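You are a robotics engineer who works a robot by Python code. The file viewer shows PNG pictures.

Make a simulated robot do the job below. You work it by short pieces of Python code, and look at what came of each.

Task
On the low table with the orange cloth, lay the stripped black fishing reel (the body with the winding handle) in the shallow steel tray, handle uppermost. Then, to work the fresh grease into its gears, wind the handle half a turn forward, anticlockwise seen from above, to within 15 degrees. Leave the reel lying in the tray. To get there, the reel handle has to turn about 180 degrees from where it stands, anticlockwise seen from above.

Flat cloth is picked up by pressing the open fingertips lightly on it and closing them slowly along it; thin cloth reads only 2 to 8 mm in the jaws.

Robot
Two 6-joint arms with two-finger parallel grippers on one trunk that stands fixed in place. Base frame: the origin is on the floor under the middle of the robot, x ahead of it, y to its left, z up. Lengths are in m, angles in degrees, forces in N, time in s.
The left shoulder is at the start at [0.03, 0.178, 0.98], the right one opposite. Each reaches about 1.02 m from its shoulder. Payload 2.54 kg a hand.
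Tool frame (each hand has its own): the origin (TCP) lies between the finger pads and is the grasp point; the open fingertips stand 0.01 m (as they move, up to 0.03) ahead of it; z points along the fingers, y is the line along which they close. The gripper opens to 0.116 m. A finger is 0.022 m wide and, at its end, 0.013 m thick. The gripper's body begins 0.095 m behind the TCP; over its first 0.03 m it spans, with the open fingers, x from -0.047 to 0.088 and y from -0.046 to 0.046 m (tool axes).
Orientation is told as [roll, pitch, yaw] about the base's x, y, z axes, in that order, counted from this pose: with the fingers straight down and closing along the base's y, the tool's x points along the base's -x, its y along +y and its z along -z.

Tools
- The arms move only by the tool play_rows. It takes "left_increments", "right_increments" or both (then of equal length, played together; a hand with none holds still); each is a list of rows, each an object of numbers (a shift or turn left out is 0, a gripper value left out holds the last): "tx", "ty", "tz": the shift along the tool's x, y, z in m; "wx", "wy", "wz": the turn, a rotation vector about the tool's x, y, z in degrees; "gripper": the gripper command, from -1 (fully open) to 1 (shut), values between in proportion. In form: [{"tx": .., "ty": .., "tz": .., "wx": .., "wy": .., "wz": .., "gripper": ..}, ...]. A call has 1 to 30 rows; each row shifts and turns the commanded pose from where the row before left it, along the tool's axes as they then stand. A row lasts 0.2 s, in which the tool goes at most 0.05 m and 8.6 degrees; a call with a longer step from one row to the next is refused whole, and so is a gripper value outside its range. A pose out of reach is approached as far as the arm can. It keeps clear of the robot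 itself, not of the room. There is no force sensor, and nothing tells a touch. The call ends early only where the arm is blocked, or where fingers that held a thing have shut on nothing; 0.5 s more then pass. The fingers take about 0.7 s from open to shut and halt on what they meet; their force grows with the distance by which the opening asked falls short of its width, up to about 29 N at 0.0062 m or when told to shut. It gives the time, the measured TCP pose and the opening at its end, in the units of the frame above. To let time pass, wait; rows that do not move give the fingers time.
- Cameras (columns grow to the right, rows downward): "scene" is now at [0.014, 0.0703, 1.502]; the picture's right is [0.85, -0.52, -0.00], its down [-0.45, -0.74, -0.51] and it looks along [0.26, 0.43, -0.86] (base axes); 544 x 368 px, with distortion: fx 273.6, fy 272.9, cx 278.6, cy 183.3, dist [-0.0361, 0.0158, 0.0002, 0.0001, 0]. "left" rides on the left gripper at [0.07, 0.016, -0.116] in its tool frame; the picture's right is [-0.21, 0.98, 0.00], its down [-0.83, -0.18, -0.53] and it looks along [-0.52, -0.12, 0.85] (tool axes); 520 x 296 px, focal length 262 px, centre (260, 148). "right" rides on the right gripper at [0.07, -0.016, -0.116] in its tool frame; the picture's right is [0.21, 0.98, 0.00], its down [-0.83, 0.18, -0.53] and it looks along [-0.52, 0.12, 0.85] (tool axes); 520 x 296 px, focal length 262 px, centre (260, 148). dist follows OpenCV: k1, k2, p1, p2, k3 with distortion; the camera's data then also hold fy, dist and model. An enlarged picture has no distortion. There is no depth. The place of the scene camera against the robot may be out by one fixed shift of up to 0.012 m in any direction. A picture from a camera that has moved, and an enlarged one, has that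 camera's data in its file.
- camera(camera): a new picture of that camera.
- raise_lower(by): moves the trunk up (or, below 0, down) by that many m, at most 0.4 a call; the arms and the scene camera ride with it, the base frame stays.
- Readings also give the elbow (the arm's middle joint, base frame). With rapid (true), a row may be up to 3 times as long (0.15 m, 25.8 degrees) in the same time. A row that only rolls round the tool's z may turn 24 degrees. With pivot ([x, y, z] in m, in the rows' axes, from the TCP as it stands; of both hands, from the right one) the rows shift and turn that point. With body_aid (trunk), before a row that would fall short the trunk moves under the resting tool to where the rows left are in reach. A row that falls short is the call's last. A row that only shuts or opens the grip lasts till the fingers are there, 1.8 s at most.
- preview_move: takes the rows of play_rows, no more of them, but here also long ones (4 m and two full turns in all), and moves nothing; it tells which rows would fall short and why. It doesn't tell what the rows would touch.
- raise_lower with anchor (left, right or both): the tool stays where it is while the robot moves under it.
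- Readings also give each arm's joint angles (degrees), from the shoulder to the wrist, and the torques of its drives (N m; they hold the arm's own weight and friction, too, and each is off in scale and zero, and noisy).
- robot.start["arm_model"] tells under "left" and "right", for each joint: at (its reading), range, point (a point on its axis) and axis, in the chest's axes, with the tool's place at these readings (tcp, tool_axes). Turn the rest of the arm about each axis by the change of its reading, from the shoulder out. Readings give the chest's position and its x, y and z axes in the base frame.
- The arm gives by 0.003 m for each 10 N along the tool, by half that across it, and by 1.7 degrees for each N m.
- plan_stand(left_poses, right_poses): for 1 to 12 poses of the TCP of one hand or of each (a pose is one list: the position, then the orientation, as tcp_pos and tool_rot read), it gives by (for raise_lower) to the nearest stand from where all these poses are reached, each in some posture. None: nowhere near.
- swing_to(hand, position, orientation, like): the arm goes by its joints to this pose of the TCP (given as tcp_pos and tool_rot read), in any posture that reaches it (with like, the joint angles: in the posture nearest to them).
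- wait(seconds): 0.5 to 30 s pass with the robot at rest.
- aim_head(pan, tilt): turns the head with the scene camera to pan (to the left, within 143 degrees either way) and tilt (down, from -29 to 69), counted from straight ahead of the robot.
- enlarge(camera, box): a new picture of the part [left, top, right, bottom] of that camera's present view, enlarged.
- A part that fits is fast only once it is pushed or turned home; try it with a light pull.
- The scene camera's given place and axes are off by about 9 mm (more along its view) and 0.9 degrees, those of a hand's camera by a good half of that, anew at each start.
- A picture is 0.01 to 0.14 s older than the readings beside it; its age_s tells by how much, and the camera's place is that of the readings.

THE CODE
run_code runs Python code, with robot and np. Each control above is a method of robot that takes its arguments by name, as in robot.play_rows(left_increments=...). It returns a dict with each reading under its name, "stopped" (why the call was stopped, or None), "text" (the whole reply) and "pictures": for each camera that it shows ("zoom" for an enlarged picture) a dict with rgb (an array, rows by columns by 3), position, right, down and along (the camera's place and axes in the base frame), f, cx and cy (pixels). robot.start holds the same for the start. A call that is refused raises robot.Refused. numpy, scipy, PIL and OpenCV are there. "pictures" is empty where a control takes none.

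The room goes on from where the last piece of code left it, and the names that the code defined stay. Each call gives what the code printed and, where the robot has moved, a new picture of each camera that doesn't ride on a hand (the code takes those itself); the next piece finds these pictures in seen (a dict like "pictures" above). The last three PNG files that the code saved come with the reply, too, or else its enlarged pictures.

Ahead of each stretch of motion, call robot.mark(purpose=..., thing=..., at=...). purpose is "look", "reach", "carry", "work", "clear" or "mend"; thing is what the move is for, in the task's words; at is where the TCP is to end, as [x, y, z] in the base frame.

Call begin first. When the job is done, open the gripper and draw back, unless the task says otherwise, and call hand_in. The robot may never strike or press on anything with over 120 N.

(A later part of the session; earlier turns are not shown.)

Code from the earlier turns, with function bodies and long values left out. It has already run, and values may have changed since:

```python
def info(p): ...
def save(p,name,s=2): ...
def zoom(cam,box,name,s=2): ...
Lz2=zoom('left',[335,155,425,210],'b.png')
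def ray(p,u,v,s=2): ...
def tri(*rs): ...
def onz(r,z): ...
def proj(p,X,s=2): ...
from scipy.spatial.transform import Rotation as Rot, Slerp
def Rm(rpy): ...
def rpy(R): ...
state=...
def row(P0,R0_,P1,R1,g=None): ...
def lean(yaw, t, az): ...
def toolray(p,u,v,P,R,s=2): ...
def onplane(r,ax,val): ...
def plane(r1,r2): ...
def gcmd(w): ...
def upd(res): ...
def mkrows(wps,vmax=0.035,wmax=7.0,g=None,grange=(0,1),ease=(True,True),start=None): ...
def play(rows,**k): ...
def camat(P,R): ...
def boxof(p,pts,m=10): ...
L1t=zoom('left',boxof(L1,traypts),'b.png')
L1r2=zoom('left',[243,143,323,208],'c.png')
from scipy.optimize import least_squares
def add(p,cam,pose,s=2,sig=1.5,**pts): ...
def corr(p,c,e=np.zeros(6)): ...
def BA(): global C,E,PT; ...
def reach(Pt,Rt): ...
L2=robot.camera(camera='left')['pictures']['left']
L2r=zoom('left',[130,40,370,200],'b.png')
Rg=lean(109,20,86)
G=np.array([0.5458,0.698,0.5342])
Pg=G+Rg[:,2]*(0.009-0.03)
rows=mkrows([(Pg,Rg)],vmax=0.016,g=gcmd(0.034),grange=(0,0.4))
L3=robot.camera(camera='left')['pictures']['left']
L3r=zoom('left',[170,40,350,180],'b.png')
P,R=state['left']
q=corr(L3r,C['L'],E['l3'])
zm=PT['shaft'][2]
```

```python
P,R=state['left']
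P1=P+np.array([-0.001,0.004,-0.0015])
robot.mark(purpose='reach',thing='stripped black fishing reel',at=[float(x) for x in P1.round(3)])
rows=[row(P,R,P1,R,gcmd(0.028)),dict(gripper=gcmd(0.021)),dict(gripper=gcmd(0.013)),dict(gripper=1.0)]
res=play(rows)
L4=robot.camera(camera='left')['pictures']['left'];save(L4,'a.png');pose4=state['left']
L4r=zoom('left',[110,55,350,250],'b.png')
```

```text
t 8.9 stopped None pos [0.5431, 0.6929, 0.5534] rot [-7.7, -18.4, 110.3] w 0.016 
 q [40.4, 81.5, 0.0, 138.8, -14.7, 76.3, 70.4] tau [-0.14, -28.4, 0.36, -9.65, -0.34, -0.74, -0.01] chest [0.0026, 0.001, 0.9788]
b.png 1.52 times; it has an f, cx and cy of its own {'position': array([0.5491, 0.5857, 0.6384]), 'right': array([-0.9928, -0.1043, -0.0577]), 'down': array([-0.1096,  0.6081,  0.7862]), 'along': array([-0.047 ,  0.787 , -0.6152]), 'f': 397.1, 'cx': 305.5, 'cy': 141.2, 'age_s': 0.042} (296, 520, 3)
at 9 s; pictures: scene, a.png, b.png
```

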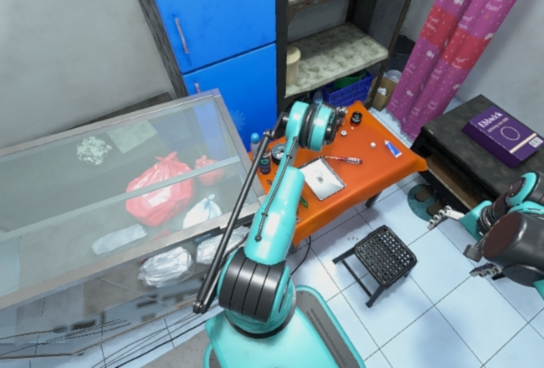

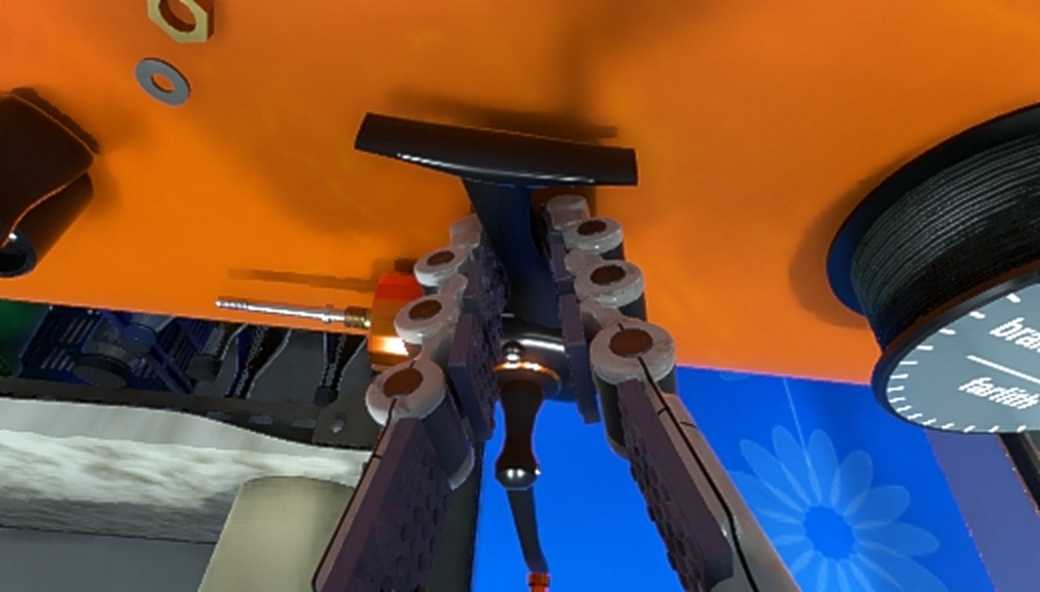

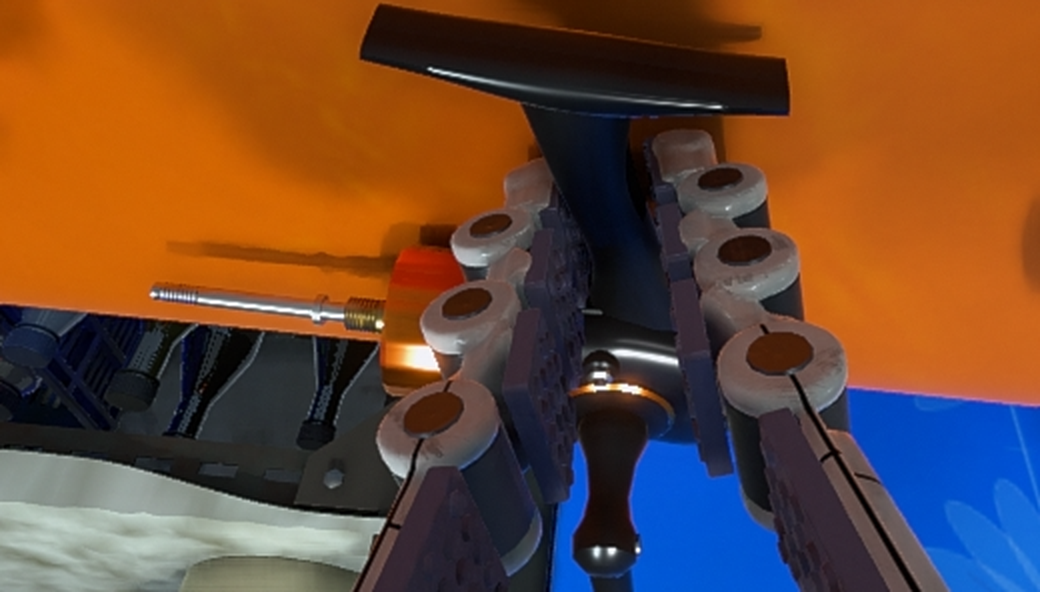

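```python
q=corr(L1t,C['L'],E['l1'])
for n,uv in dict(x0a=(400,74),x0b=(760,270),y0a=(325,90),y0b=(256,320),x1a=(290,381),x1b=(620,532),y1a=(680,516),y1b=(785,331)).items(): print(n,onz(ray(q,*uv),0.5338))
for n,uv in dict(y0a=(350,105),y0b=(280,320),x1a=(300,353),x1b=(630,510),y1a=(670,495),y1b=(775,312)).items(): print('floor',n,onz(ray(q,*uv),0.5185))
q=corr(L1r2,C['L'],E['l1'])
hull=np.array([onz(ray(q,*uv),0.534)[:2] for uv in [(208,270),(355,50),(770,116),(822,155),(808,177),(775,230),(755,295),(555,455),(378,558)]]+[[0.546,0.770]]);print(hull)
T=np.array([[0.418,0.545],[0.4095,0.5885]])
for th in range(-110,-69,5):
    a=np.radians(th);h=hull@np.array([[np.cos(a),np.sin(a)],[-np.sin(a),np.cos(a)]])
    print(th,((T[:,1]-T[:,0])-(h.max(0)-h.min(0)))/2)
P,R=state['left']
robot.mark(purpose='carry',thing='stripped black fishing reel',at=[0.46,0.526,0.556])
res=play(mkrows([(P+np.array([-0.005,-0.012,0.05]),R)],vmax=0.016))
L5=robot.camera(camera='left')['pictures']['left'];save(L5,'a.png');pose5=state['left']
L5r=zoom('left',[110,55,350,250],'b.png')
```

```text
x0a [0.416  0.4292 0.5338]
x0b [0.4161 0.5691 0.5338]
y0a [0.4336 0.4083 0.5338]
y0b [0.5276 0.4098 0.5338]
x1a [0.546  0.4282 0.5338]
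x1b [0.5457 0.5704 0.5338]
y1a [0.5262 0.5893 0.5338]
y1b [0.4326 0.5888 0.5338]
floor y0a [0.4394 0.4139 0.5185]
floor y0b [0.5315 0.4143 0.5185]
floor x1a [0.5413 0.4252 0.5185]
floor x1b [0.5426 0.5715 0.5185]
floor y1a [0.5274 0.5835 0.5185]
floor y1b [0.4328 0.5841 0.5185]
[[0.5892 0.6604]
 [0.5211 0.6601]
 [0.4917 0.748 ]
 [0.4947 0.7641]
 [0.5011 0.7649]
 [0.5168 0.7671]
 [0.5343 0.7738]
 [0.5982 0.7599]
 [0.6484 0.7397]
 [0.546  0.77  ]]
-110 [-0.00138351  0.01607616]
-105 [0.00118755 0.01489381]
-100 [0.00289476 0.01306095]
-95 [0.00462334 0.01180984]
-90 [0.00665 0.01115]
-85 [0.0062911  0.01108645]
-80 [0.0063676  0.01161967]
-75 [0.00532283 0.01211101]
-70 [0.00342446 0.01311198]
t 10.4 stopped None pos [0.5389, 0.6828, 0.6013] rot [-7.8, -18.2, 110.3] w 0.0157 
 q [40.0, 73.2, 0.0, 138.9, -14.6, 76.2, 70.9] tau [-0.49, -30.89, 0.45, -10.5, -0.67, -0.71, 0.04] chest [0.0031, 0.0017, 0.9788]
b.png 1.52 times; it has an f, cx and cy of its own {'position': array([0.5449, 0.5748, 0.6873]), 'right': array([-0.9927, -0.1039, -0.0622]), 'down': array([-0.113 ,  0.6105,  0.7838]), 'along': array([-0.0435,  0.7852, -0.6178]), 'f': 397.1, 'cx': 305.5, 'cy': 141.2, 'age_s': 0.029} (296, 520, 3)
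at 10 s; pictures: scene, a.png, b.png
```

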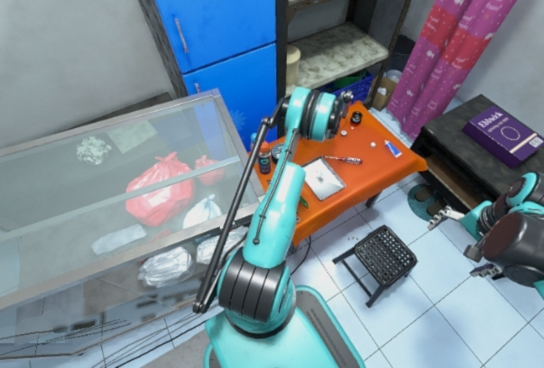

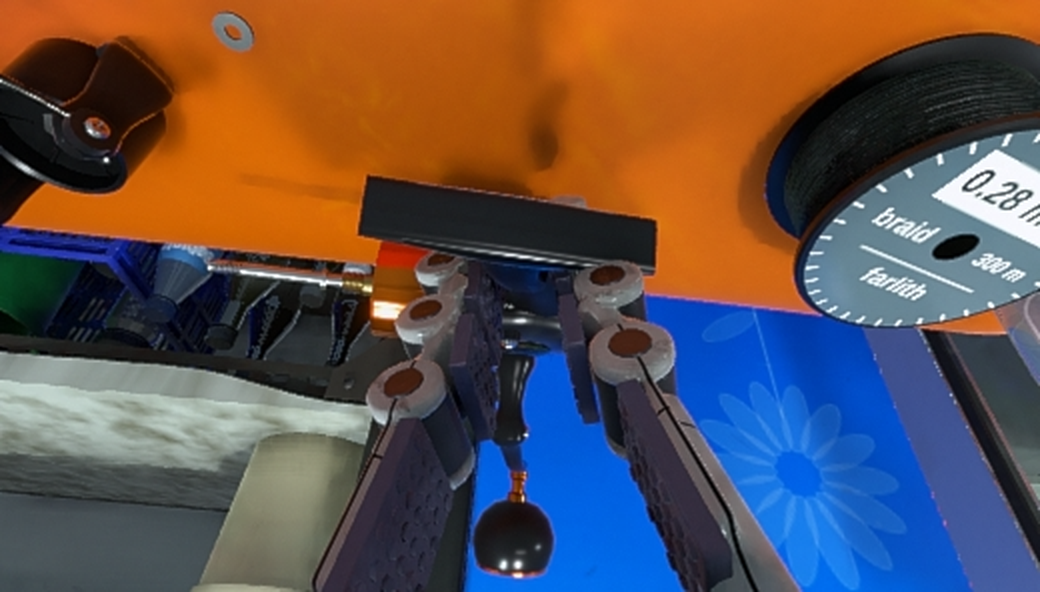

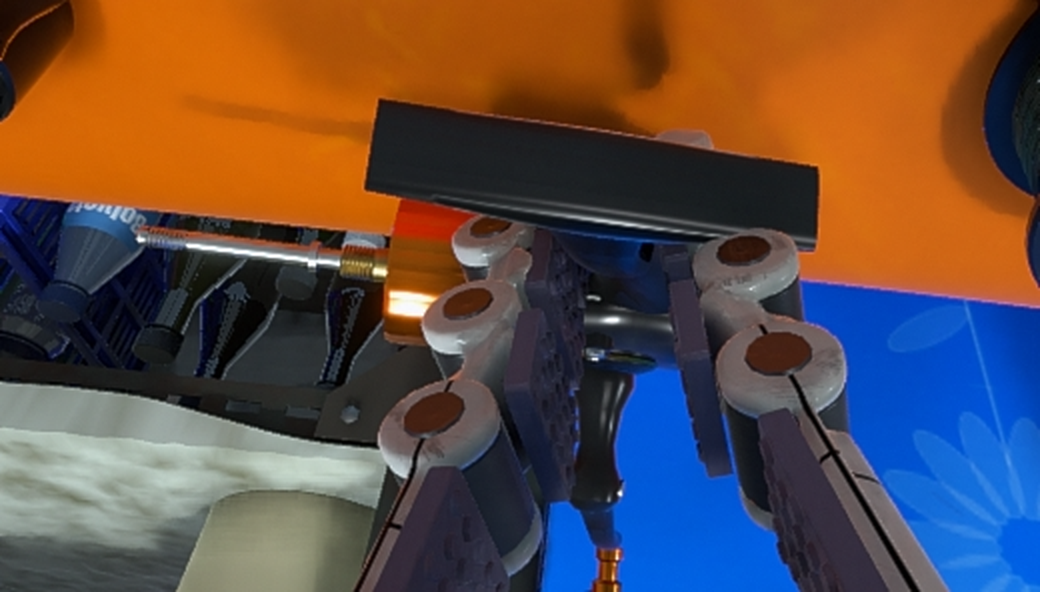

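```python
O=PT['ring'].copy();O[2]=0.534
M={k:PT[k]-O for k in ['ball','footF','footR','kbase','ktop','lever','pin','ring','scrA','scrB','scrC','shaft']}
def fitpose(views,x0):
    def f(x):
        Rr=Rot.from_rotvec(x[3:]).as_matrix();r=[]
        for p,pts in views:
            for n,uv in pts.items(): r+=list((proj(p,x[:3]+Rr@M[n])-uv)*261.6/p['f'])
        return r
    s=least_squares(f,x0,x_scale=[.01]*3+[.1]*3);print('pos',s.x[:3].round(4),'rotvec',np.degrees(s.x[3:]).round(1),'res',np.round(s.fun,1));return s.x
x4=fitpose([(corr(L4r,C['L']),dict(footF=(360,57),footR=(789,114),shaft=(152,291),scrB=(601,369),pin=(638,547),ball=(606,549))),(corr(L4,C['L']),dict(kbase=(539,577)))],np.r_[O,0,0,0])
x5=fitpose([(corr(L5r,C['L']),dict(footF=(366,190),footR=(816,249),shaft=(140,235),pin=(621,489),ball=(598,487),kbase=(607,551))),(corr(L5,C['L']),dict(ktop=(514,571)))],np.r_[O+[0,0,.03],0,0,0])
c=robot.camera(camera='left');print(c.get('time'));L5b=c['pictures']['left'];save(L5b,'a.png')
```

```text
pos [0.5383 0.7449 0.5347] rotvec [ 0.7  0.  -0.4] res [ 1.  -1.8 -0.6 -0.6  0.3  0.2 -1.3  3.7  1.1 -0.6 -1.7  2.1  1.2 -2.6]
pos [0.5375 0.7309 0.5678] rotvec [-25.1  -2.3  -5.9] res [ 0.9 -2.4 -0.5 -0.8 -0.1  1.6  1.9  2.5 -3.6  6.4  3.6 -2.4 -2.1 -4.2]
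None
at 10 s; pictures: a.png
```

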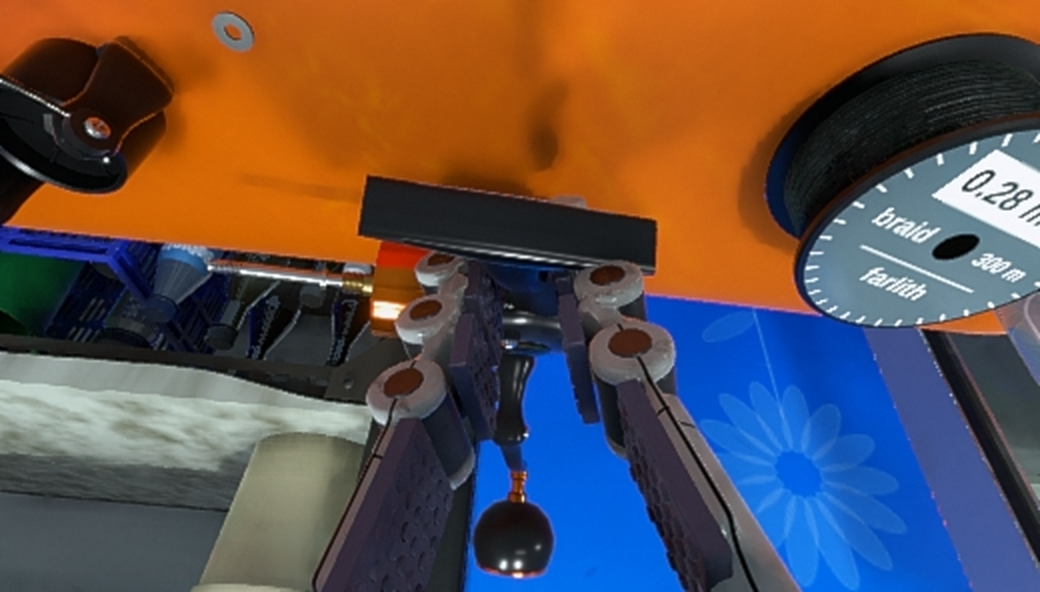

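```python
x5=fitpose([(corr(L5r,C['L']),dict(footF=(366,190),footR=(816,249),shaft=(140,235),pin=(621,489),kbase=(607,558))),(corr(L5,C['L']),dict(ktop=(514,573)))],x5)
P,R=state['left'];Rr=Rot.from_rotvec(x5[3:]).as_matrix()
M['stemA']=np.array([0.5495,0.69,0.534])-O;M['stemB']=np.array([0.5455,0.70,0.534])-O;M['stemC']=np.array([0.541,0.71,0.534])-O;M['stem0']=np.array([0.553,0.68,0.534])-O
R4=Rot.from_rotvec(x4[3:]).as_matrix()
for n in ['footF','footR','stem0','stemA','stemB','stemC','ring','shaft']:
    print(n,(pose4[1].T@(x4[:3]+R4@M[n]-pose4[0])).round(4),(R.T@(x5[:3]+Rr@M[n]-P)).round(4))
print('rel rot in tool',np.degrees(Rot.from_matrix((R.T@Rr)@(pose4[1].T@R4).T).as_rotvec()))
L5z=zoom('left',[215,85,345,185],'a.png')
S5=zoom('scene',[290,85,380,160],'b.png')
```

```text
pos [0.5375 0.7313 0.5687] rotvec [-24.6  -2.   -5.9] res [ 0.4 -2.7 -0.7  0.4 -0.4  2.5  1.2  5.3  2.9 -3.4 -3.3 -1.8]
footF [ 0.0476 -0.029   0.0026] [ 0.0356 -0.0279 -0.0189]
footR [0.0243 0.0333 0.0018] [ 0.0087  0.0327 -0.0141]
stem0 [ 0.0208 -0.0008  0.0138] [ 0.0136 -0.0001  0.0006]
stemA [ 0.0107 -0.0006  0.0171] [ 0.0058 -0.0002  0.0078]
stemB [0.0004 0.     0.0203] [-0.0022  0.0003  0.015 ]
stemC [-0.01    0.0011  0.0235] [-0.0103  0.0012  0.0223]
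ring [-0.047  -0.0109  0.0193] [-0.0445 -0.0132  0.035 ]
shaft [-0.0003 -0.1089  0.0348] [ 0.0129 -0.1065  0.0359]
rel rot in tool [-4.99008948 24.96593603  4.13408755]
a.png 2.96 times; it has an f, cx and cy of its own {'position': array([0.5449, 0.5748, 0.6873]), 'right': array([-0.9927, -0.1039, -0.0622]), 'down': array([-0.113 ,  0.6105,  0.7838]), 'along': array([-0.0435,  0.7852, -0.6178]), 'f': 774.3, 'cx': 200.8, 'cy': 186.5, 'age_s': 0.029} (296, 520, 3)
b.png 4.88 times; it has an f, cx and cy of its own {'position': array([0.0162, 0.0717, 1.5019]), 'right': array([ 0.8545, -0.5195, -0.0015]), 'down': array([-0.449 , -0.737 , -0.5052]), 'along': array([ 0.2613,  0.4324, -0.863 ]), 'f': 1335.6, 'cx': -5.5, 'cy': 485.3, 'age_s': 0.019} (371, 544, 3)
at 10 s; pictures: a.png, b.png
```

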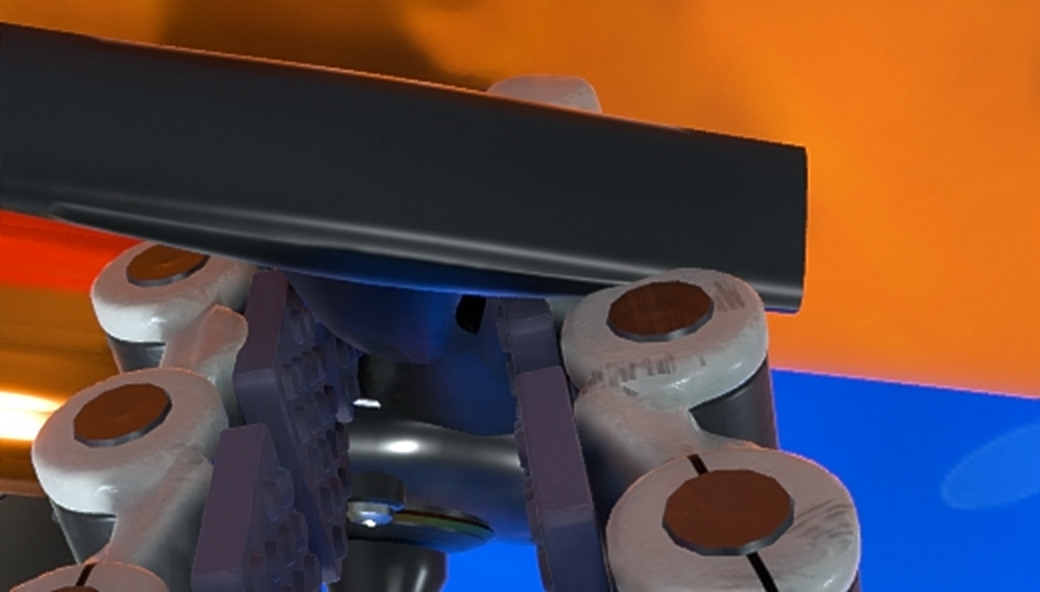

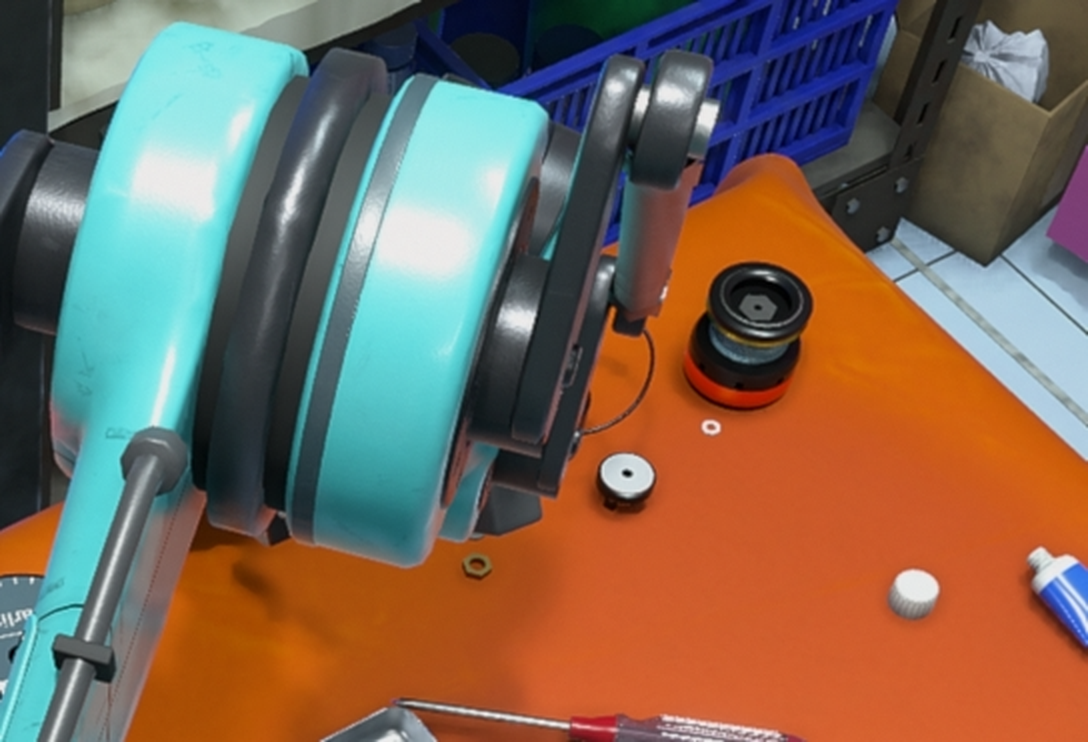

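```python
P,R=state['left'];Rr=Rot.from_rotvec(x5[3:]).as_matrix()
piv=np.array([-0.0102,0.0012,0.023])
Rz=lambda a:Rot.from_euler('z',a,degrees=True).as_matrix()
Rreel=Rz(-88);Ot=np.array([0.5115,0.529,0.535])
Rh0=Rreel@R4.T@pose4[1];Rh1=Rreel@Rr.T@R
Rp=Slerp([0,1],Rot.from_matrix([Rh0,Rh1]))(0.4).as_matrix()
Pp=Ot+Rreel@M['stemC']-Rp@piv
low=min((Pp+Rp@[x,y,0.03])[2] for x in(-.011,.011) for y in(-.022,.022));print('low',low)
Pp[2]+=0.519-low
print(Pp,rpy(Rp),'cam',Pp+Rp@[0.088,0.016,-0.116])
Ph=Pp+[0,0,0.04]
rows=mkrows([((P+Ph)/2+[0,0,0.025],Slerp([0,1],Rot.from_matrix([R,Rp]))(0.5).as_matrix()),(Ph,Rp)],vmax=0.025,wmax=6)
print(len(rows),robot.preview_move(left_increments=rows+[row(Ph,Rp,Pp,Rp)])['text'])
robot.mark(purpose='carry',thing='stripped black fishing reel',at=[float(x) for x in Pp.round(3)])
res=play(rows)
L6=robot.camera(camera='left')['pictures']['left'];save(L6,'a.png');pose6=state['left']
S6=zoom('scene',[285,135,365,205],'b.png')
```

```text
low 0.5156825999012135
[0.4572179  0.52085742 0.55388882] [-10.80670072 -27.37629561  26.11648088] cam [0.324753   0.49764227 0.61194144]
15 left hand would fall short: row 11, 12, 13, 14, 16 (row 11: joint 3 at its end (1 is at the shoulder); short by 0.006 m and 2.0 degrees; no clear posture reaches the last pose from here; it does with the tool turned by [-12.0, 6.0, -7.0] degrees about the base axes; with body_aid the robot looks for a place from which the rows are in reach)
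t 13.1 stopped None pos [0.4776, 0.5612, 0.614] rot [-11.1, -24.8, 48.0] w 0.0157 
 q [44.6, 60.5, 0.0, 166.7, 10.7, 64.9, -1.4] tau [0.46, -23.81, 0.36, -5.58, 0.59, -0.98, -0.08] chest [0.0027, 0.0015, 0.9788]
b.png 5.27 times; it has an f, cx and cy of its own {'position': array([0.0156, 0.0713, 1.5019]), 'right': array([ 0.8545, -0.5195, -0.0013]), 'down': array([-0.4488, -0.7369, -0.5055]), 'along': array([ 0.2617,  0.4326, -0.8628]), 'f': 1440.9, 'cx': 26.5, 'cy': 256.2, 'age_s': 0.026} (371, 544, 3)
at 13 s; pictures: scene, a.png, b.png
```

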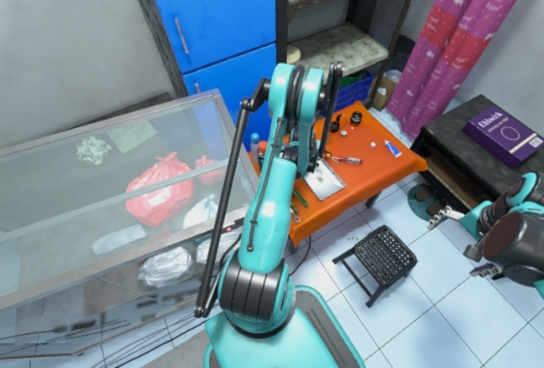

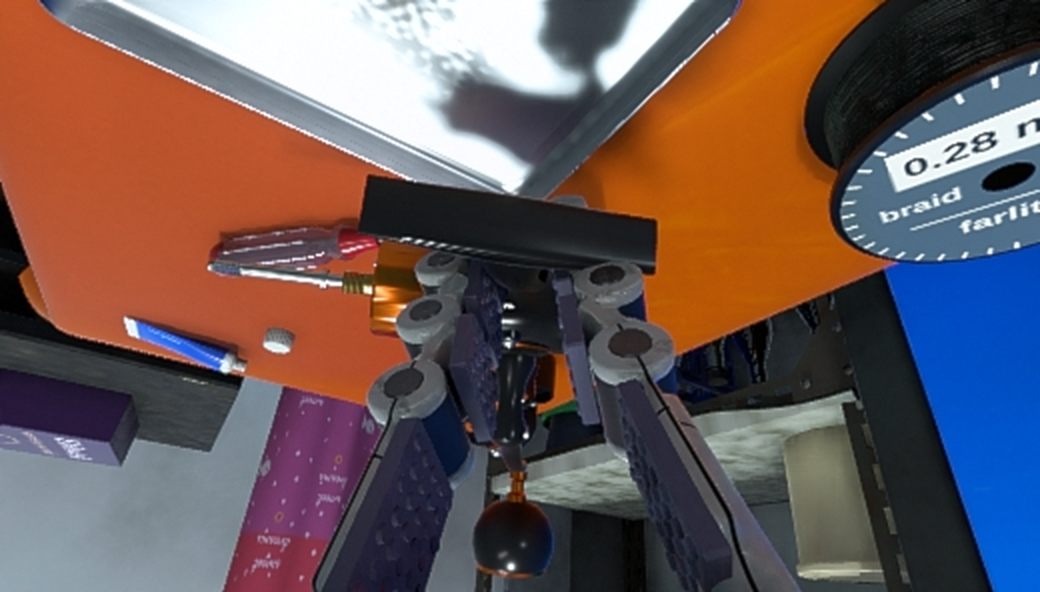

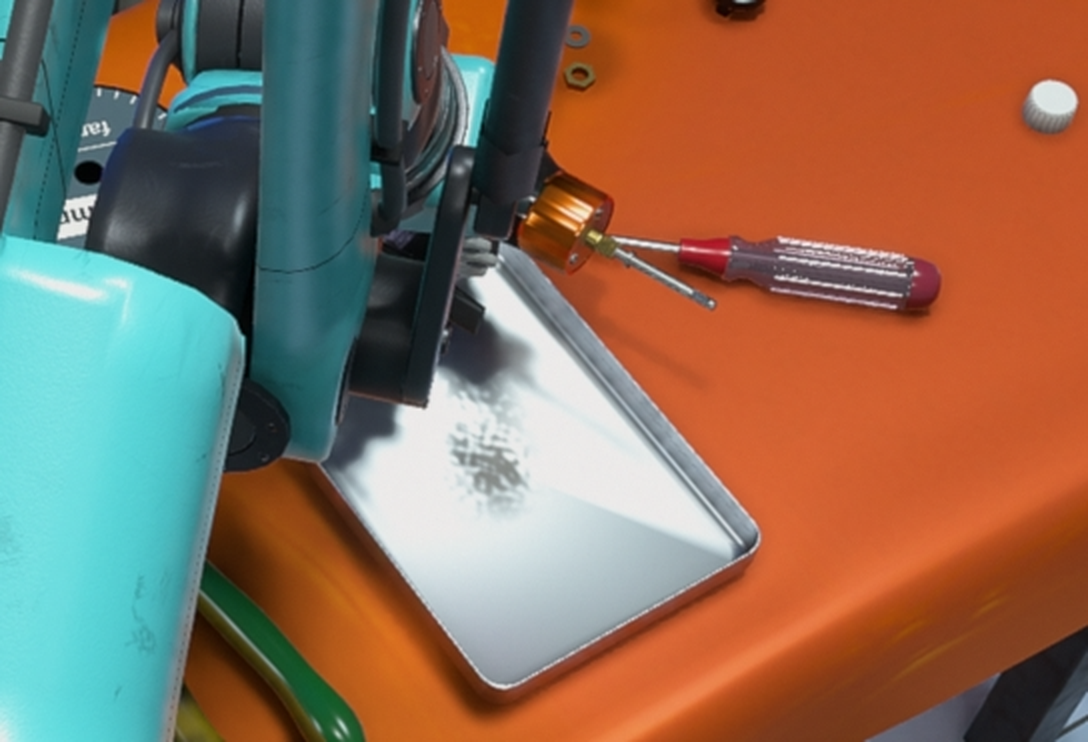

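```python
q=corr(L6,C['L'])
for uv in [(75,32),(200,92),(340,160),(575,165),(650,96),(725,25)]: print(onz(ray(q,*uv),0.5338))
P,R=state['left']
relR=pose5[1].T@Rr; relP=pose5[1].T@(x5[:3]-pose5[0])
def placepose(dth,th=-89):
    Rreel=Rz(th);Rh=Rreel@R4.T@pose4[1]
    Rp=Rh@Rot.from_euler('y',dth,degrees=True).as_matrix()
    Pp=Ot+Rreel@M['stemC']-Rp@piv
    return Pp,Rp
for dth in [3,5,6,7,8,10]:
    Pp,Rp=placepose(dth);Ph=Pp+[0.005,0.001,0.05]
    low=min((Pp+Rp@[x,y,0.03])[2] for x in(-.011,.011) for y in(-.022,.022))
    rows=mkrows([(Ph,Rp)],vmax=0.02,wmax=5)
    print(dth,Pp.round(4),rpy(Rp).round(1),round(low,4),robot.preview_move(left_increments=rows+[row(Ph,Rp,Pp,Rp)])['text'][:150])
```

```text
[0.5463 0.4225 0.5338]
[0.5483 0.4599 0.5338]
[0.5515 0.5118 0.5338]
[0.4972 0.5901 0.5338]
[0.457  0.5912 0.5338]
[0.4266 0.5915 0.5338]
3 [0.4608 0.5232 0.5546] [ -7.4 -14.8  21.2] 0.5203 every row is in reach
5 [0.4615 0.5235 0.5551] [ -7.3 -12.8  21. ] 0.521 every row is in reach
6 [0.4618 0.5236 0.5554] [ -7.3 -11.8  20.8] 0.5213 every row is in reach
7 [0.4621 0.5238 0.5556] [ -7.2 -10.8  20.7] 0.5216 every row is in reach
8 [0.4624 0.5239 0.5559] [-7.2 -9.8 20.6] 0.522 every row is in reach
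10 [0.4631 0.5242 0.5564] [-7.2 -7.9 20.3] 0.5226 every row is in reach
at 13 s; pictures: scene
```

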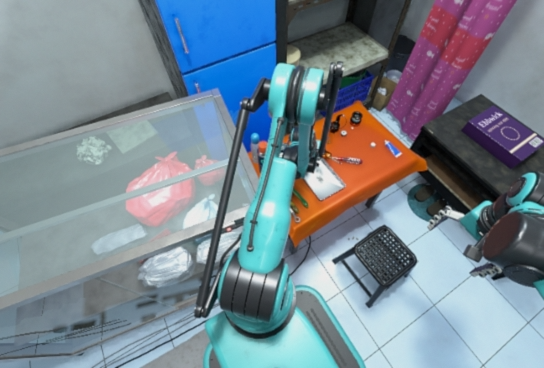

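```python
def ik(Pt,Rt,zs=0.9785):
    W=np.array(Pt)-0.245*Rt[:,2];r=np.hypot(W[0]-0.031,W[1]-0.178)-0.1;h=W[2]-zs;d=np.hypot(r,h);a,b=0.3536,0.3265
    ph=np.degrees(np.arctan2(r,h));return np.round([ph-np.degrees(np.arccos((a*a+d*d-b*b)/(2*a*d))),ph+np.degrees(np.arccos((b*b+d*d-a*a)/(2*b*d)))],1)
def go(rows,**k):
    t=robot.preview_move(left_increments=rows)['text']
    assert t.startswith('every row'),t
    return play(rows,**k)
Pp,Rp=placepose(6);Ph=Pp+[0.005,0.001,0.055]
print(ik(*state['left']),ik(Ph,Rp),ik(Pp,Rp))
assert ik(Pp,Rp)[1]<167
robot.mark(purpose='carry',thing='stripped black fishing reel',at=[float(x) for x in Pp.round(3)])
res=go(mkrows([(Ph,Rp)],vmax=0.02,wmax=5.5))
L7=robot.camera(camera='left')['pictures']['left'];save(L7,'a.png');pose7=state['left']
S7=zoom('scene',[285,135,365,205],'b.png')
```

```text
[ 61.  166.8] [ 60.2 159.6] [ 68.5 164.5]
t 14.9 stopped None pos [0.4681, 0.5245, 0.6114] rot [-7.5, -12.3, 20.8] w 0.0157 
 q [43.4, 59.5, 0.0, 159.8, 11.7, 81.5, -24.3] tau [-0.33, -24.46, 0.41, -6.78, 0.73, -0.31, -0.05] chest [0.0027, 0.0014, 0.9788]
b.png 5.27 times; it has an f, cx and cy of its own {'position': array([0.0157, 0.0713, 1.5019]), 'right': array([ 0.8545, -0.5195, -0.0014]), 'down': array([-0.4488, -0.7369, -0.5055]), 'along': array([ 0.2616,  0.4326, -0.8628]), 'f': 1440.9, 'cx': 26.5, 'cy': 256.2, 'age_s': 0.03} (371, 544, 3)
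at 15 s; pictures: scene, a.png, b.png
```

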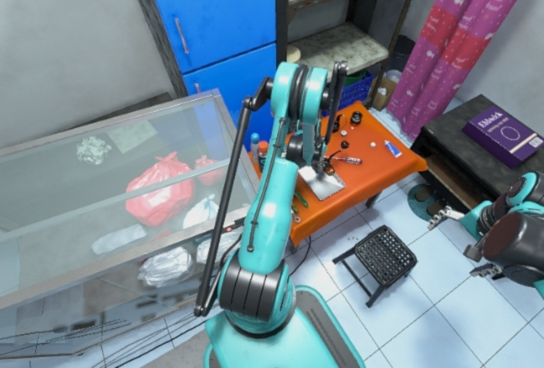

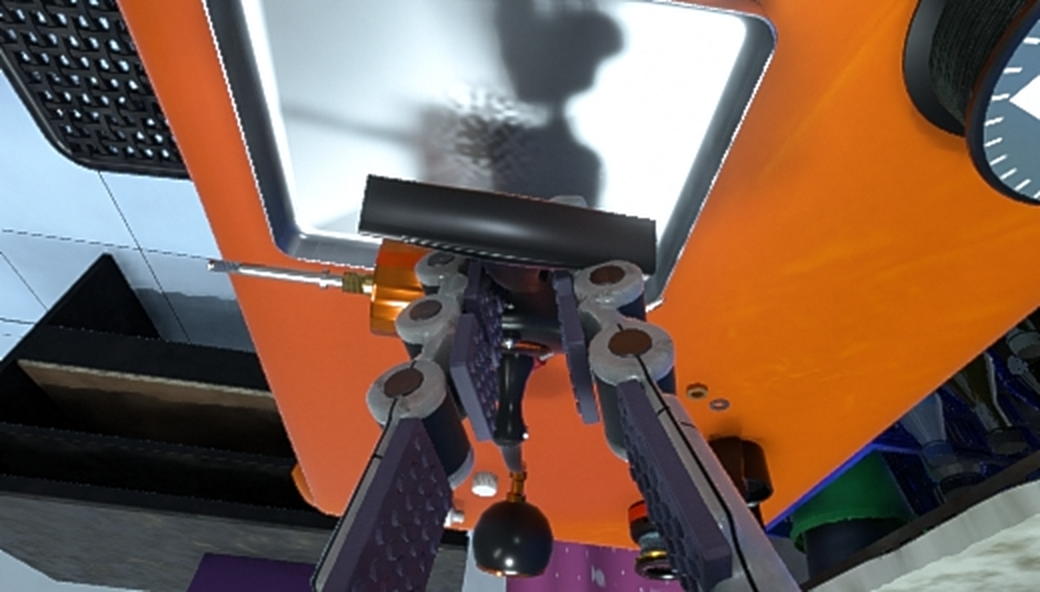

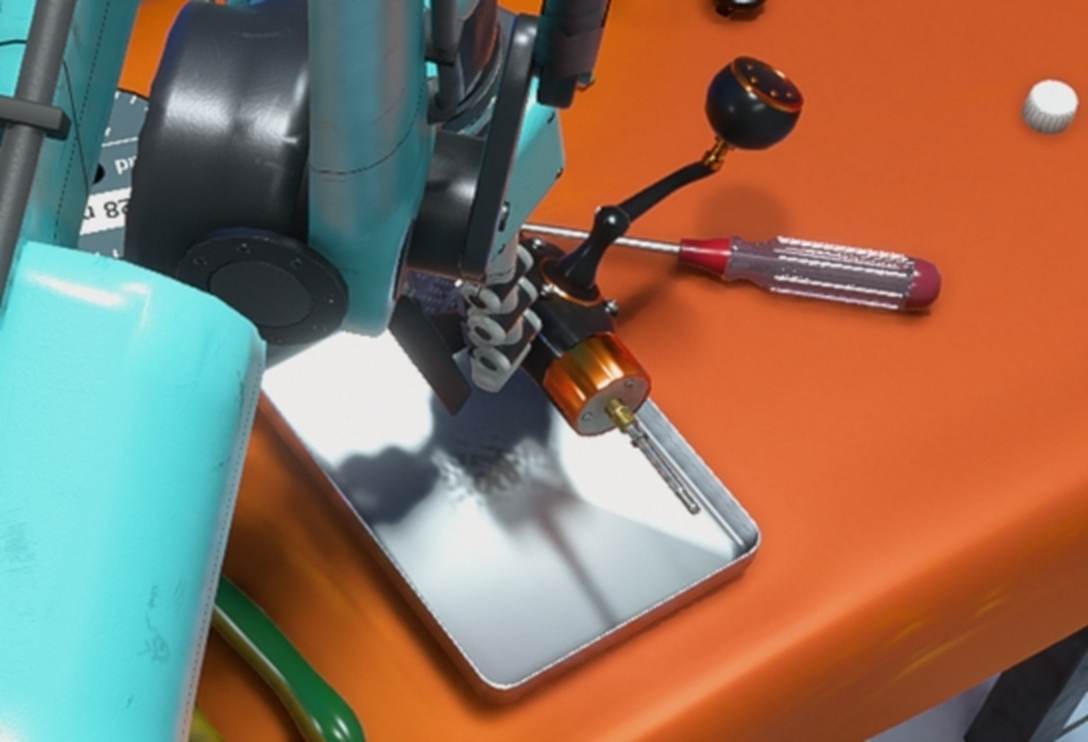

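```python
q=corr(L7,C['L'])
for uv in [(212,30),(268,220),(760,80),(680,260),(720,7),(330,264)]: print(onz(ray(q,*uv),0.5338))
print('nut',onz(ray(q,697,391),PT['nut'][2]),PT['nut'])
P,R=state['left']
x7=fitpose([(q,dict(footF=(358,235),footR=(654,274),shaft=(209,265),pin=(527,436),kbase=(518,478),ktop=(514,573))),(corr(S7,C['S']),dict(shaft=(695,511),ball=(611,221),scrC=(611,307),scrB=(547,291),scrA=(537,245),ktop=(768,83),kbase=(712,161)))],np.r_[P+R@relP,Rot.from_matrix(R@relR).as_rotvec()])
R7=Rot.from_rotvec(x7[3:]).as_matrix()
for n in M: print(n,(x7[:3]+R7@M[n]).round(4),(R.T@(x7[:3]+R7@M[n]-P)).round(4))
print(R7[:,2],np.degrees(np.arccos(R7[2,2])))
for a in [20,25,30,33]:
    Rn=Rot.from_rotvec(-R[:,1]*np.radians(a)).as_matrix()@R7;print(a,Rot.from_matrix(Rn).as_euler('xyz',degrees=True).round(1))
```

```text
[0.4452 0.4109 0.5338]
[0.5252 0.4113 0.5338]
[0.4338 0.592  0.5338]
[0.5144 0.5934 0.5338]
[0.4147 0.5708 0.5338]
[0.5474 0.4355 0.5338]
nut [0.6276 0.6457 0.5203] [0.62968591 0.64552424 0.52029797]
pos [0.5151 0.5251 0.5747] rotvec [-27.   20.8 -93. ] res [-0.1 -2.4 -0.1  0.8 -0.1  2.7  0.5  2.2  2.2 -3.  -3.4 -0.8  0.  -0.6
  0.1 -1.2  0.1 -1.1 -0.2 -1.1  0.  -1.4 -0.4 -1.1 -0.8 -0.7]
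ball [0.5385 0.5269 0.6176] [-0.0664 -0.0215  0.011 ]
footF [0.4421 0.4861 0.626 ] [ 0.0339 -0.0294 -0.0187]
footR [0.4478 0.552  0.6197] [ 0.0072  0.0313 -0.0143]
kbase [0.5963 0.5378 0.6028] [-0.1199 -0.0283  0.0389]
ktop [0.6161 0.5386 0.6383] [-0.1458 -0.0384  0.0093]
lever [0.5344 0.5648 0.5632] [-0.0643  0.0223  0.0609]
pin [0.5372 0.5342 0.6163] [-0.0675 -0.0141  0.0117]
ring [0.5236 0.5258 0.5892] [-0.0464 -0.0141  0.0349]
scrA [0.5245 0.5482 0.5883] [-0.0548  0.0067  0.035 ]
scrB [0.5083 0.5228 0.5984] [-0.0333 -0.013   0.0225]
scrC [0.5341 0.5112 0.5832] [-0.0497 -0.0304  0.044 ]
shaft [0.5023 0.4182 0.5874] [ 0.0108 -0.1076  0.0366]
stemA [0.4667 0.5214 0.6032] [ 0.0041 -0.0014  0.0078]
stemB [0.4756 0.5243 0.5978] [-0.0039 -0.0009  0.015 ]
stemC [0.4845 0.5277 0.5925] [-0.0121  0.0001  0.0222]
stem0 [0.4579 0.519  0.6085] [ 0.0119 -0.0015  0.0006]
[0.50366066 0.04175255 0.86289204] 30.35713198659107
20 [-11.6   2.4 -91.9]
25 [ -7.    4.2 -91. ]
30 [ -2.3   5.9 -90. ]
33 [  0.6   6.8 -89.3]
at 15 s; pictures: none, as the robot has not moved
```

```python
P,R=state['left']
Pa=P+[-0.001,0.0035,-0.03];Pb=P+[-0.007,0.0035,-0.055]
print(ik(Pb,R))
robot.mark(purpose='carry',thing='stripped black fishing reel',at=[float(x) for x in Pb.round(3)])
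res=go(mkrows([(Pa,R),(Pb,R)],vmax=0.008))
L8=robot.camera(camera='left')['pictures']['left'];save(L8,'a.png');pose8=state['left']
S8=zoom('scene',[285,135,365,205],'b.png')
```

```text
[ 68.5 164.3]
t 16.8 stopped None pos [0.4597, 0.528, 0.5578] rot [-7.7, -12.7, 20.9] w 0.0153 
 q [44.4, 67.7, 0.0, 164.6, 12.2, 81.6, -25.3] tau [-0.43, -22.29, 0.31, -4.51, 0.18, -0.02, -0.07] chest [0.0024, 0.0015, 0.9781]
b.png 5.27 times; it has an f, cx and cy of its own {'position': array([0.0149, 0.0707, 1.5021]), 'right': array([ 0.8545, -0.5195, -0.0011]), 'down': array([-0.4485, -0.7367, -0.5061]), 'along': array([ 0.262 ,  0.433 , -0.8625]), 'f': 1440.9, 'cx': 26.5, 'cy': 256.2, 'age_s': 0.034} (371, 544, 3)
at 17 s; pictures: scene, a.png, b.png
```

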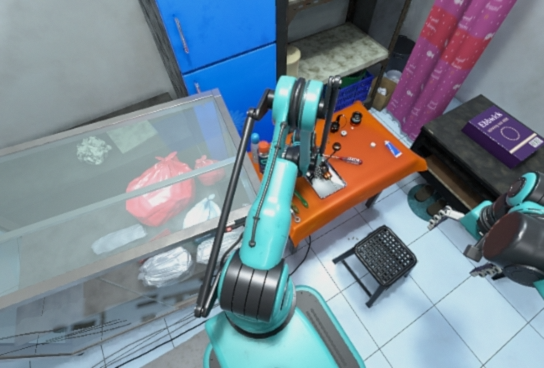

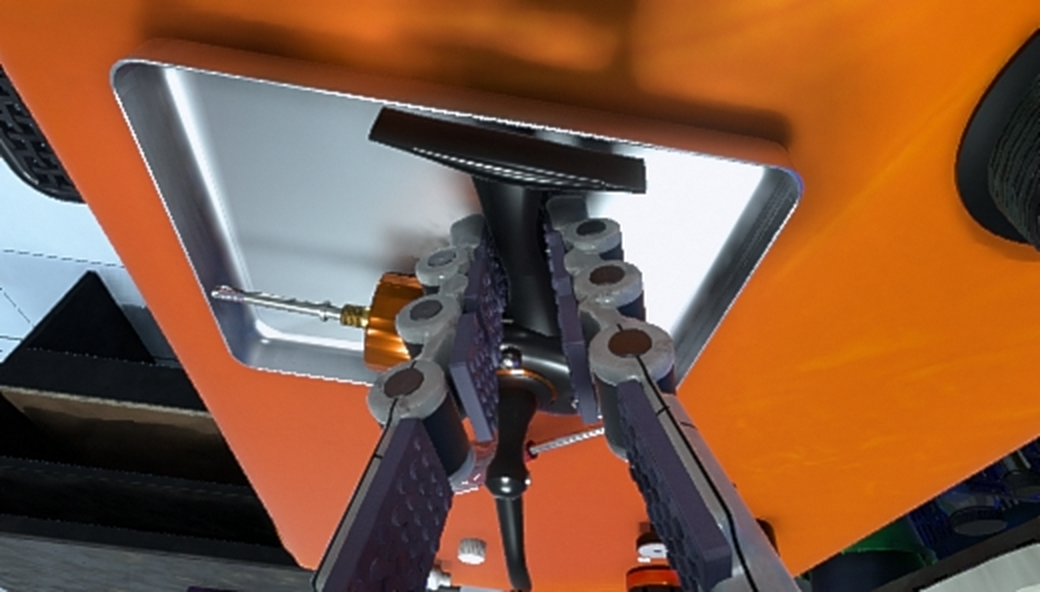

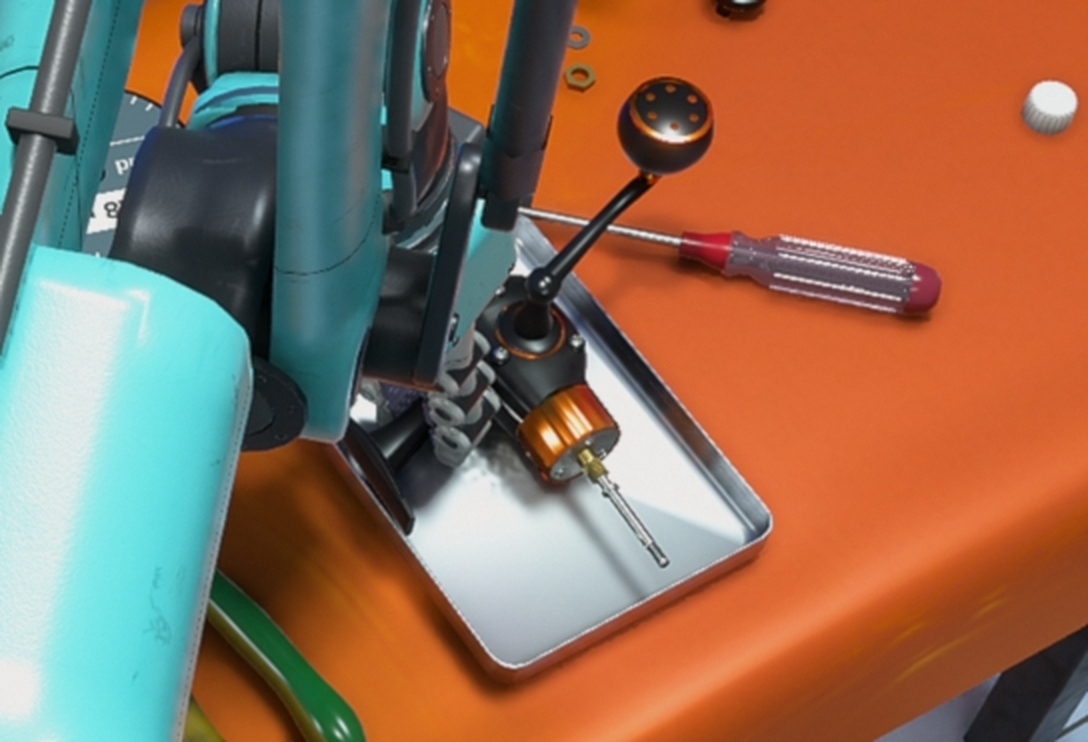

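```python
q=corr(L8,C['L'])
for uv in [(125,118),(225,340),(170,68),(740,160),(785,222),(700,357),(270,369),(350,383)]: print(onz(ray(q,*uv),0.5338))
qs=corr(S8,C['S'])
print('c1',tri(ray(q,238,363),ray(qs,772,524)),'c2',tri(ray(q,117,66),ray(qs,510,668)))
P,R=state['left']
x8=fitpose([(q,dict(footF=(369,138),footR=(645,192),shaft=(212,291),pin=(527,481),ball=(508,482),scrB=(511,359))),(qs,dict(shaft=(664,565),ball=(542,286),scrC=(577,341),scrB=(501,355),ktop=(671,108),kbase=(649,177),ring=(531,329)))],np.r_[Ot,0,0,-np.pi/2])
R8=Rot.from_rotvec(x8[3:]).as_matrix()
for n in M: print(n,(x8[:3]+R8@M[n]).round(4))
print(Rot.from_matrix(R8).as_euler('xyz',degrees=True),R8[:,2])
L8z=zoom('left',[40,15,420,210],'a.png')
```

```text
[0.4406 0.417  0.5338]
[0.536  0.4158 0.5338]
[0.4246 0.4345 0.5338]
[0.4261 0.5772 0.5338]
[0.4427 0.5972 0.5338]
[0.5062 0.597  0.5338]
[0.5527 0.4297 0.5338]
[0.5554 0.463  0.5338]
c1 (array([0.5516, 0.4171, 0.5341]), array([0.0005, 0.0005])) c2 (array([0.4281, 0.419 , 0.5314]), array([0.0005, 0.0005]))
pos [0.5125 0.5312 0.5377] rotvec [ -2.2   2.2 -92.5] res [-0.4 -1.   0.7  0.8  0.6  0.6  3.1 -2.5 -2.4 -0.6 -2.2  3.4 -0.5 -0.
 -0.4 -0.6 -0.6  0.2 -0.7 -0.1 -0.7  0.4 -0.9 -0.2 -0.7  0.1]
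ball [0.5135 0.5309 0.5865]
footF [0.4267 0.4864 0.5477]
footR [0.4306 0.5528 0.5477]
kbase [0.5709 0.5446 0.6006]
ktop [0.5721 0.5437 0.6413]
lever [0.5325 0.5722 0.5382]
pin [0.5125 0.5382 0.5851]
ring [0.5133 0.5312 0.5545]
scrA [0.5132 0.5536 0.5551]
scrB [0.4958 0.5271 0.5554]
scrC [0.5263 0.5174 0.5534]
shaft [0.5018 0.4234 0.5381]
stemA [0.4568 0.524  0.5404]
stemB [0.467  0.5276 0.5399]
stemC [0.4771 0.5316 0.5394]
stem0 [0.4467 0.521  0.5409]
[-2.76525684e+00 -6.87835617e-02 -9.25076723e+01] [ 4.82503668e-02 -9.12879124e-04  9.98834856e-01]
a.png 1.37 times; it has an f, cx and cy of its own {'position': array([0.3633, 0.5233, 0.6536]), 'right': array([-0.1231,  0.9892, -0.0795]), 'down': array([0.6797, 0.1425, 0.7195]), 'along': array([ 0.7231,  0.0345, -0.6899]), 'f': 358.0, 'cx': 301.1, 'cy': 196.6, 'age_s': 0.043} (296, 520, 3)
at 17 s; pictures: a.png
```

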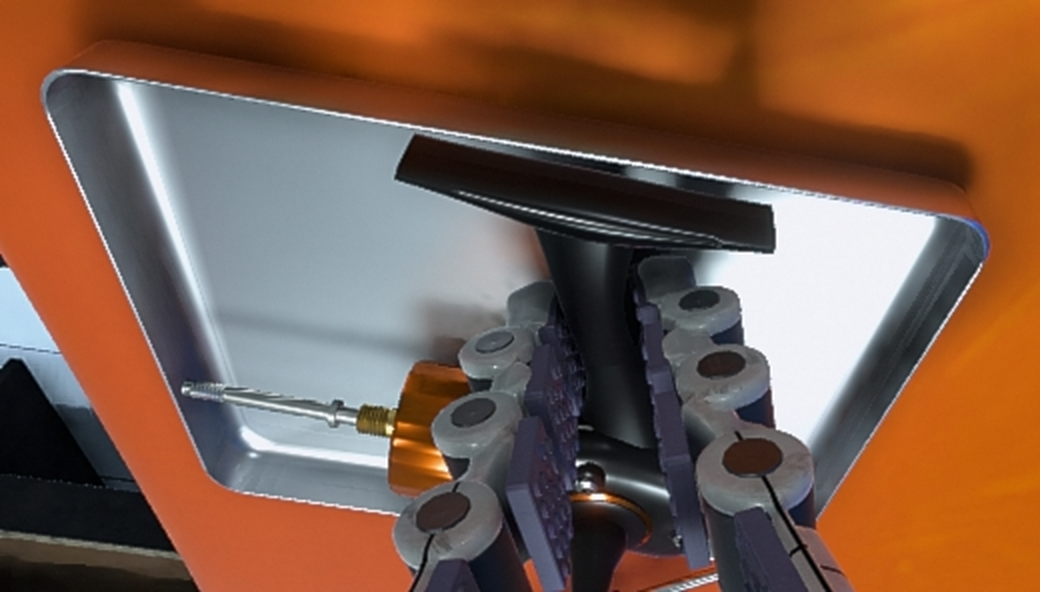

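```python
P,R=state['left'];R2=Rz(2.5)@R
Pa=P+[0.002,0.002,0.002];Pb=P+[0.006,0.005,0.001];Pc=P+[0.006,0.005,-0.0025]
robot.mark(purpose='carry',thing='stripped black fishing reel',at=[float(x) for x in Pc.round(3)])
res=go([row(P,R,Pa,Rz(1)@R),row(Pa,Rz(1)@R,Pb,R2),row(Pb,R2,Pc,R2)])
L9=robot.camera(camera='left')['pictures']['left'];save(L9,'a.png');pose9=state['left']
S9=zoom('scene',[285,135,365,205],'b.png')
```

```text
t 17.8 stopped None pos [0.4663, 0.5328, 0.5559] rot [-7.7, -12.4, 23.1] w 0.0153 
 q [44.3, 68.4, 0.0, 163.5, 12.0, 81.2, -23.0] tau [0.08, -21.99, 0.42, -5.1, -0.09, -0.64, 0.03] chest [0.0022, 0.0011, 0.9781]
b.png 5.27 times; it has an f, cx and cy of its own {'position': array([0.0147, 0.0701, 1.5021]), 'right': array([ 0.8545, -0.5195, -0.0012]), 'down': array([-0.4485, -0.7365, -0.5064]), 'along': array([ 0.2622,  0.4333, -0.8623]), 'f': 1440.9, 'cx': 26.5, 'cy': 256.2, 'age_s': 0.046} (371, 544, 3)
at 18 s; pictures: scene, a.png, b.png
```

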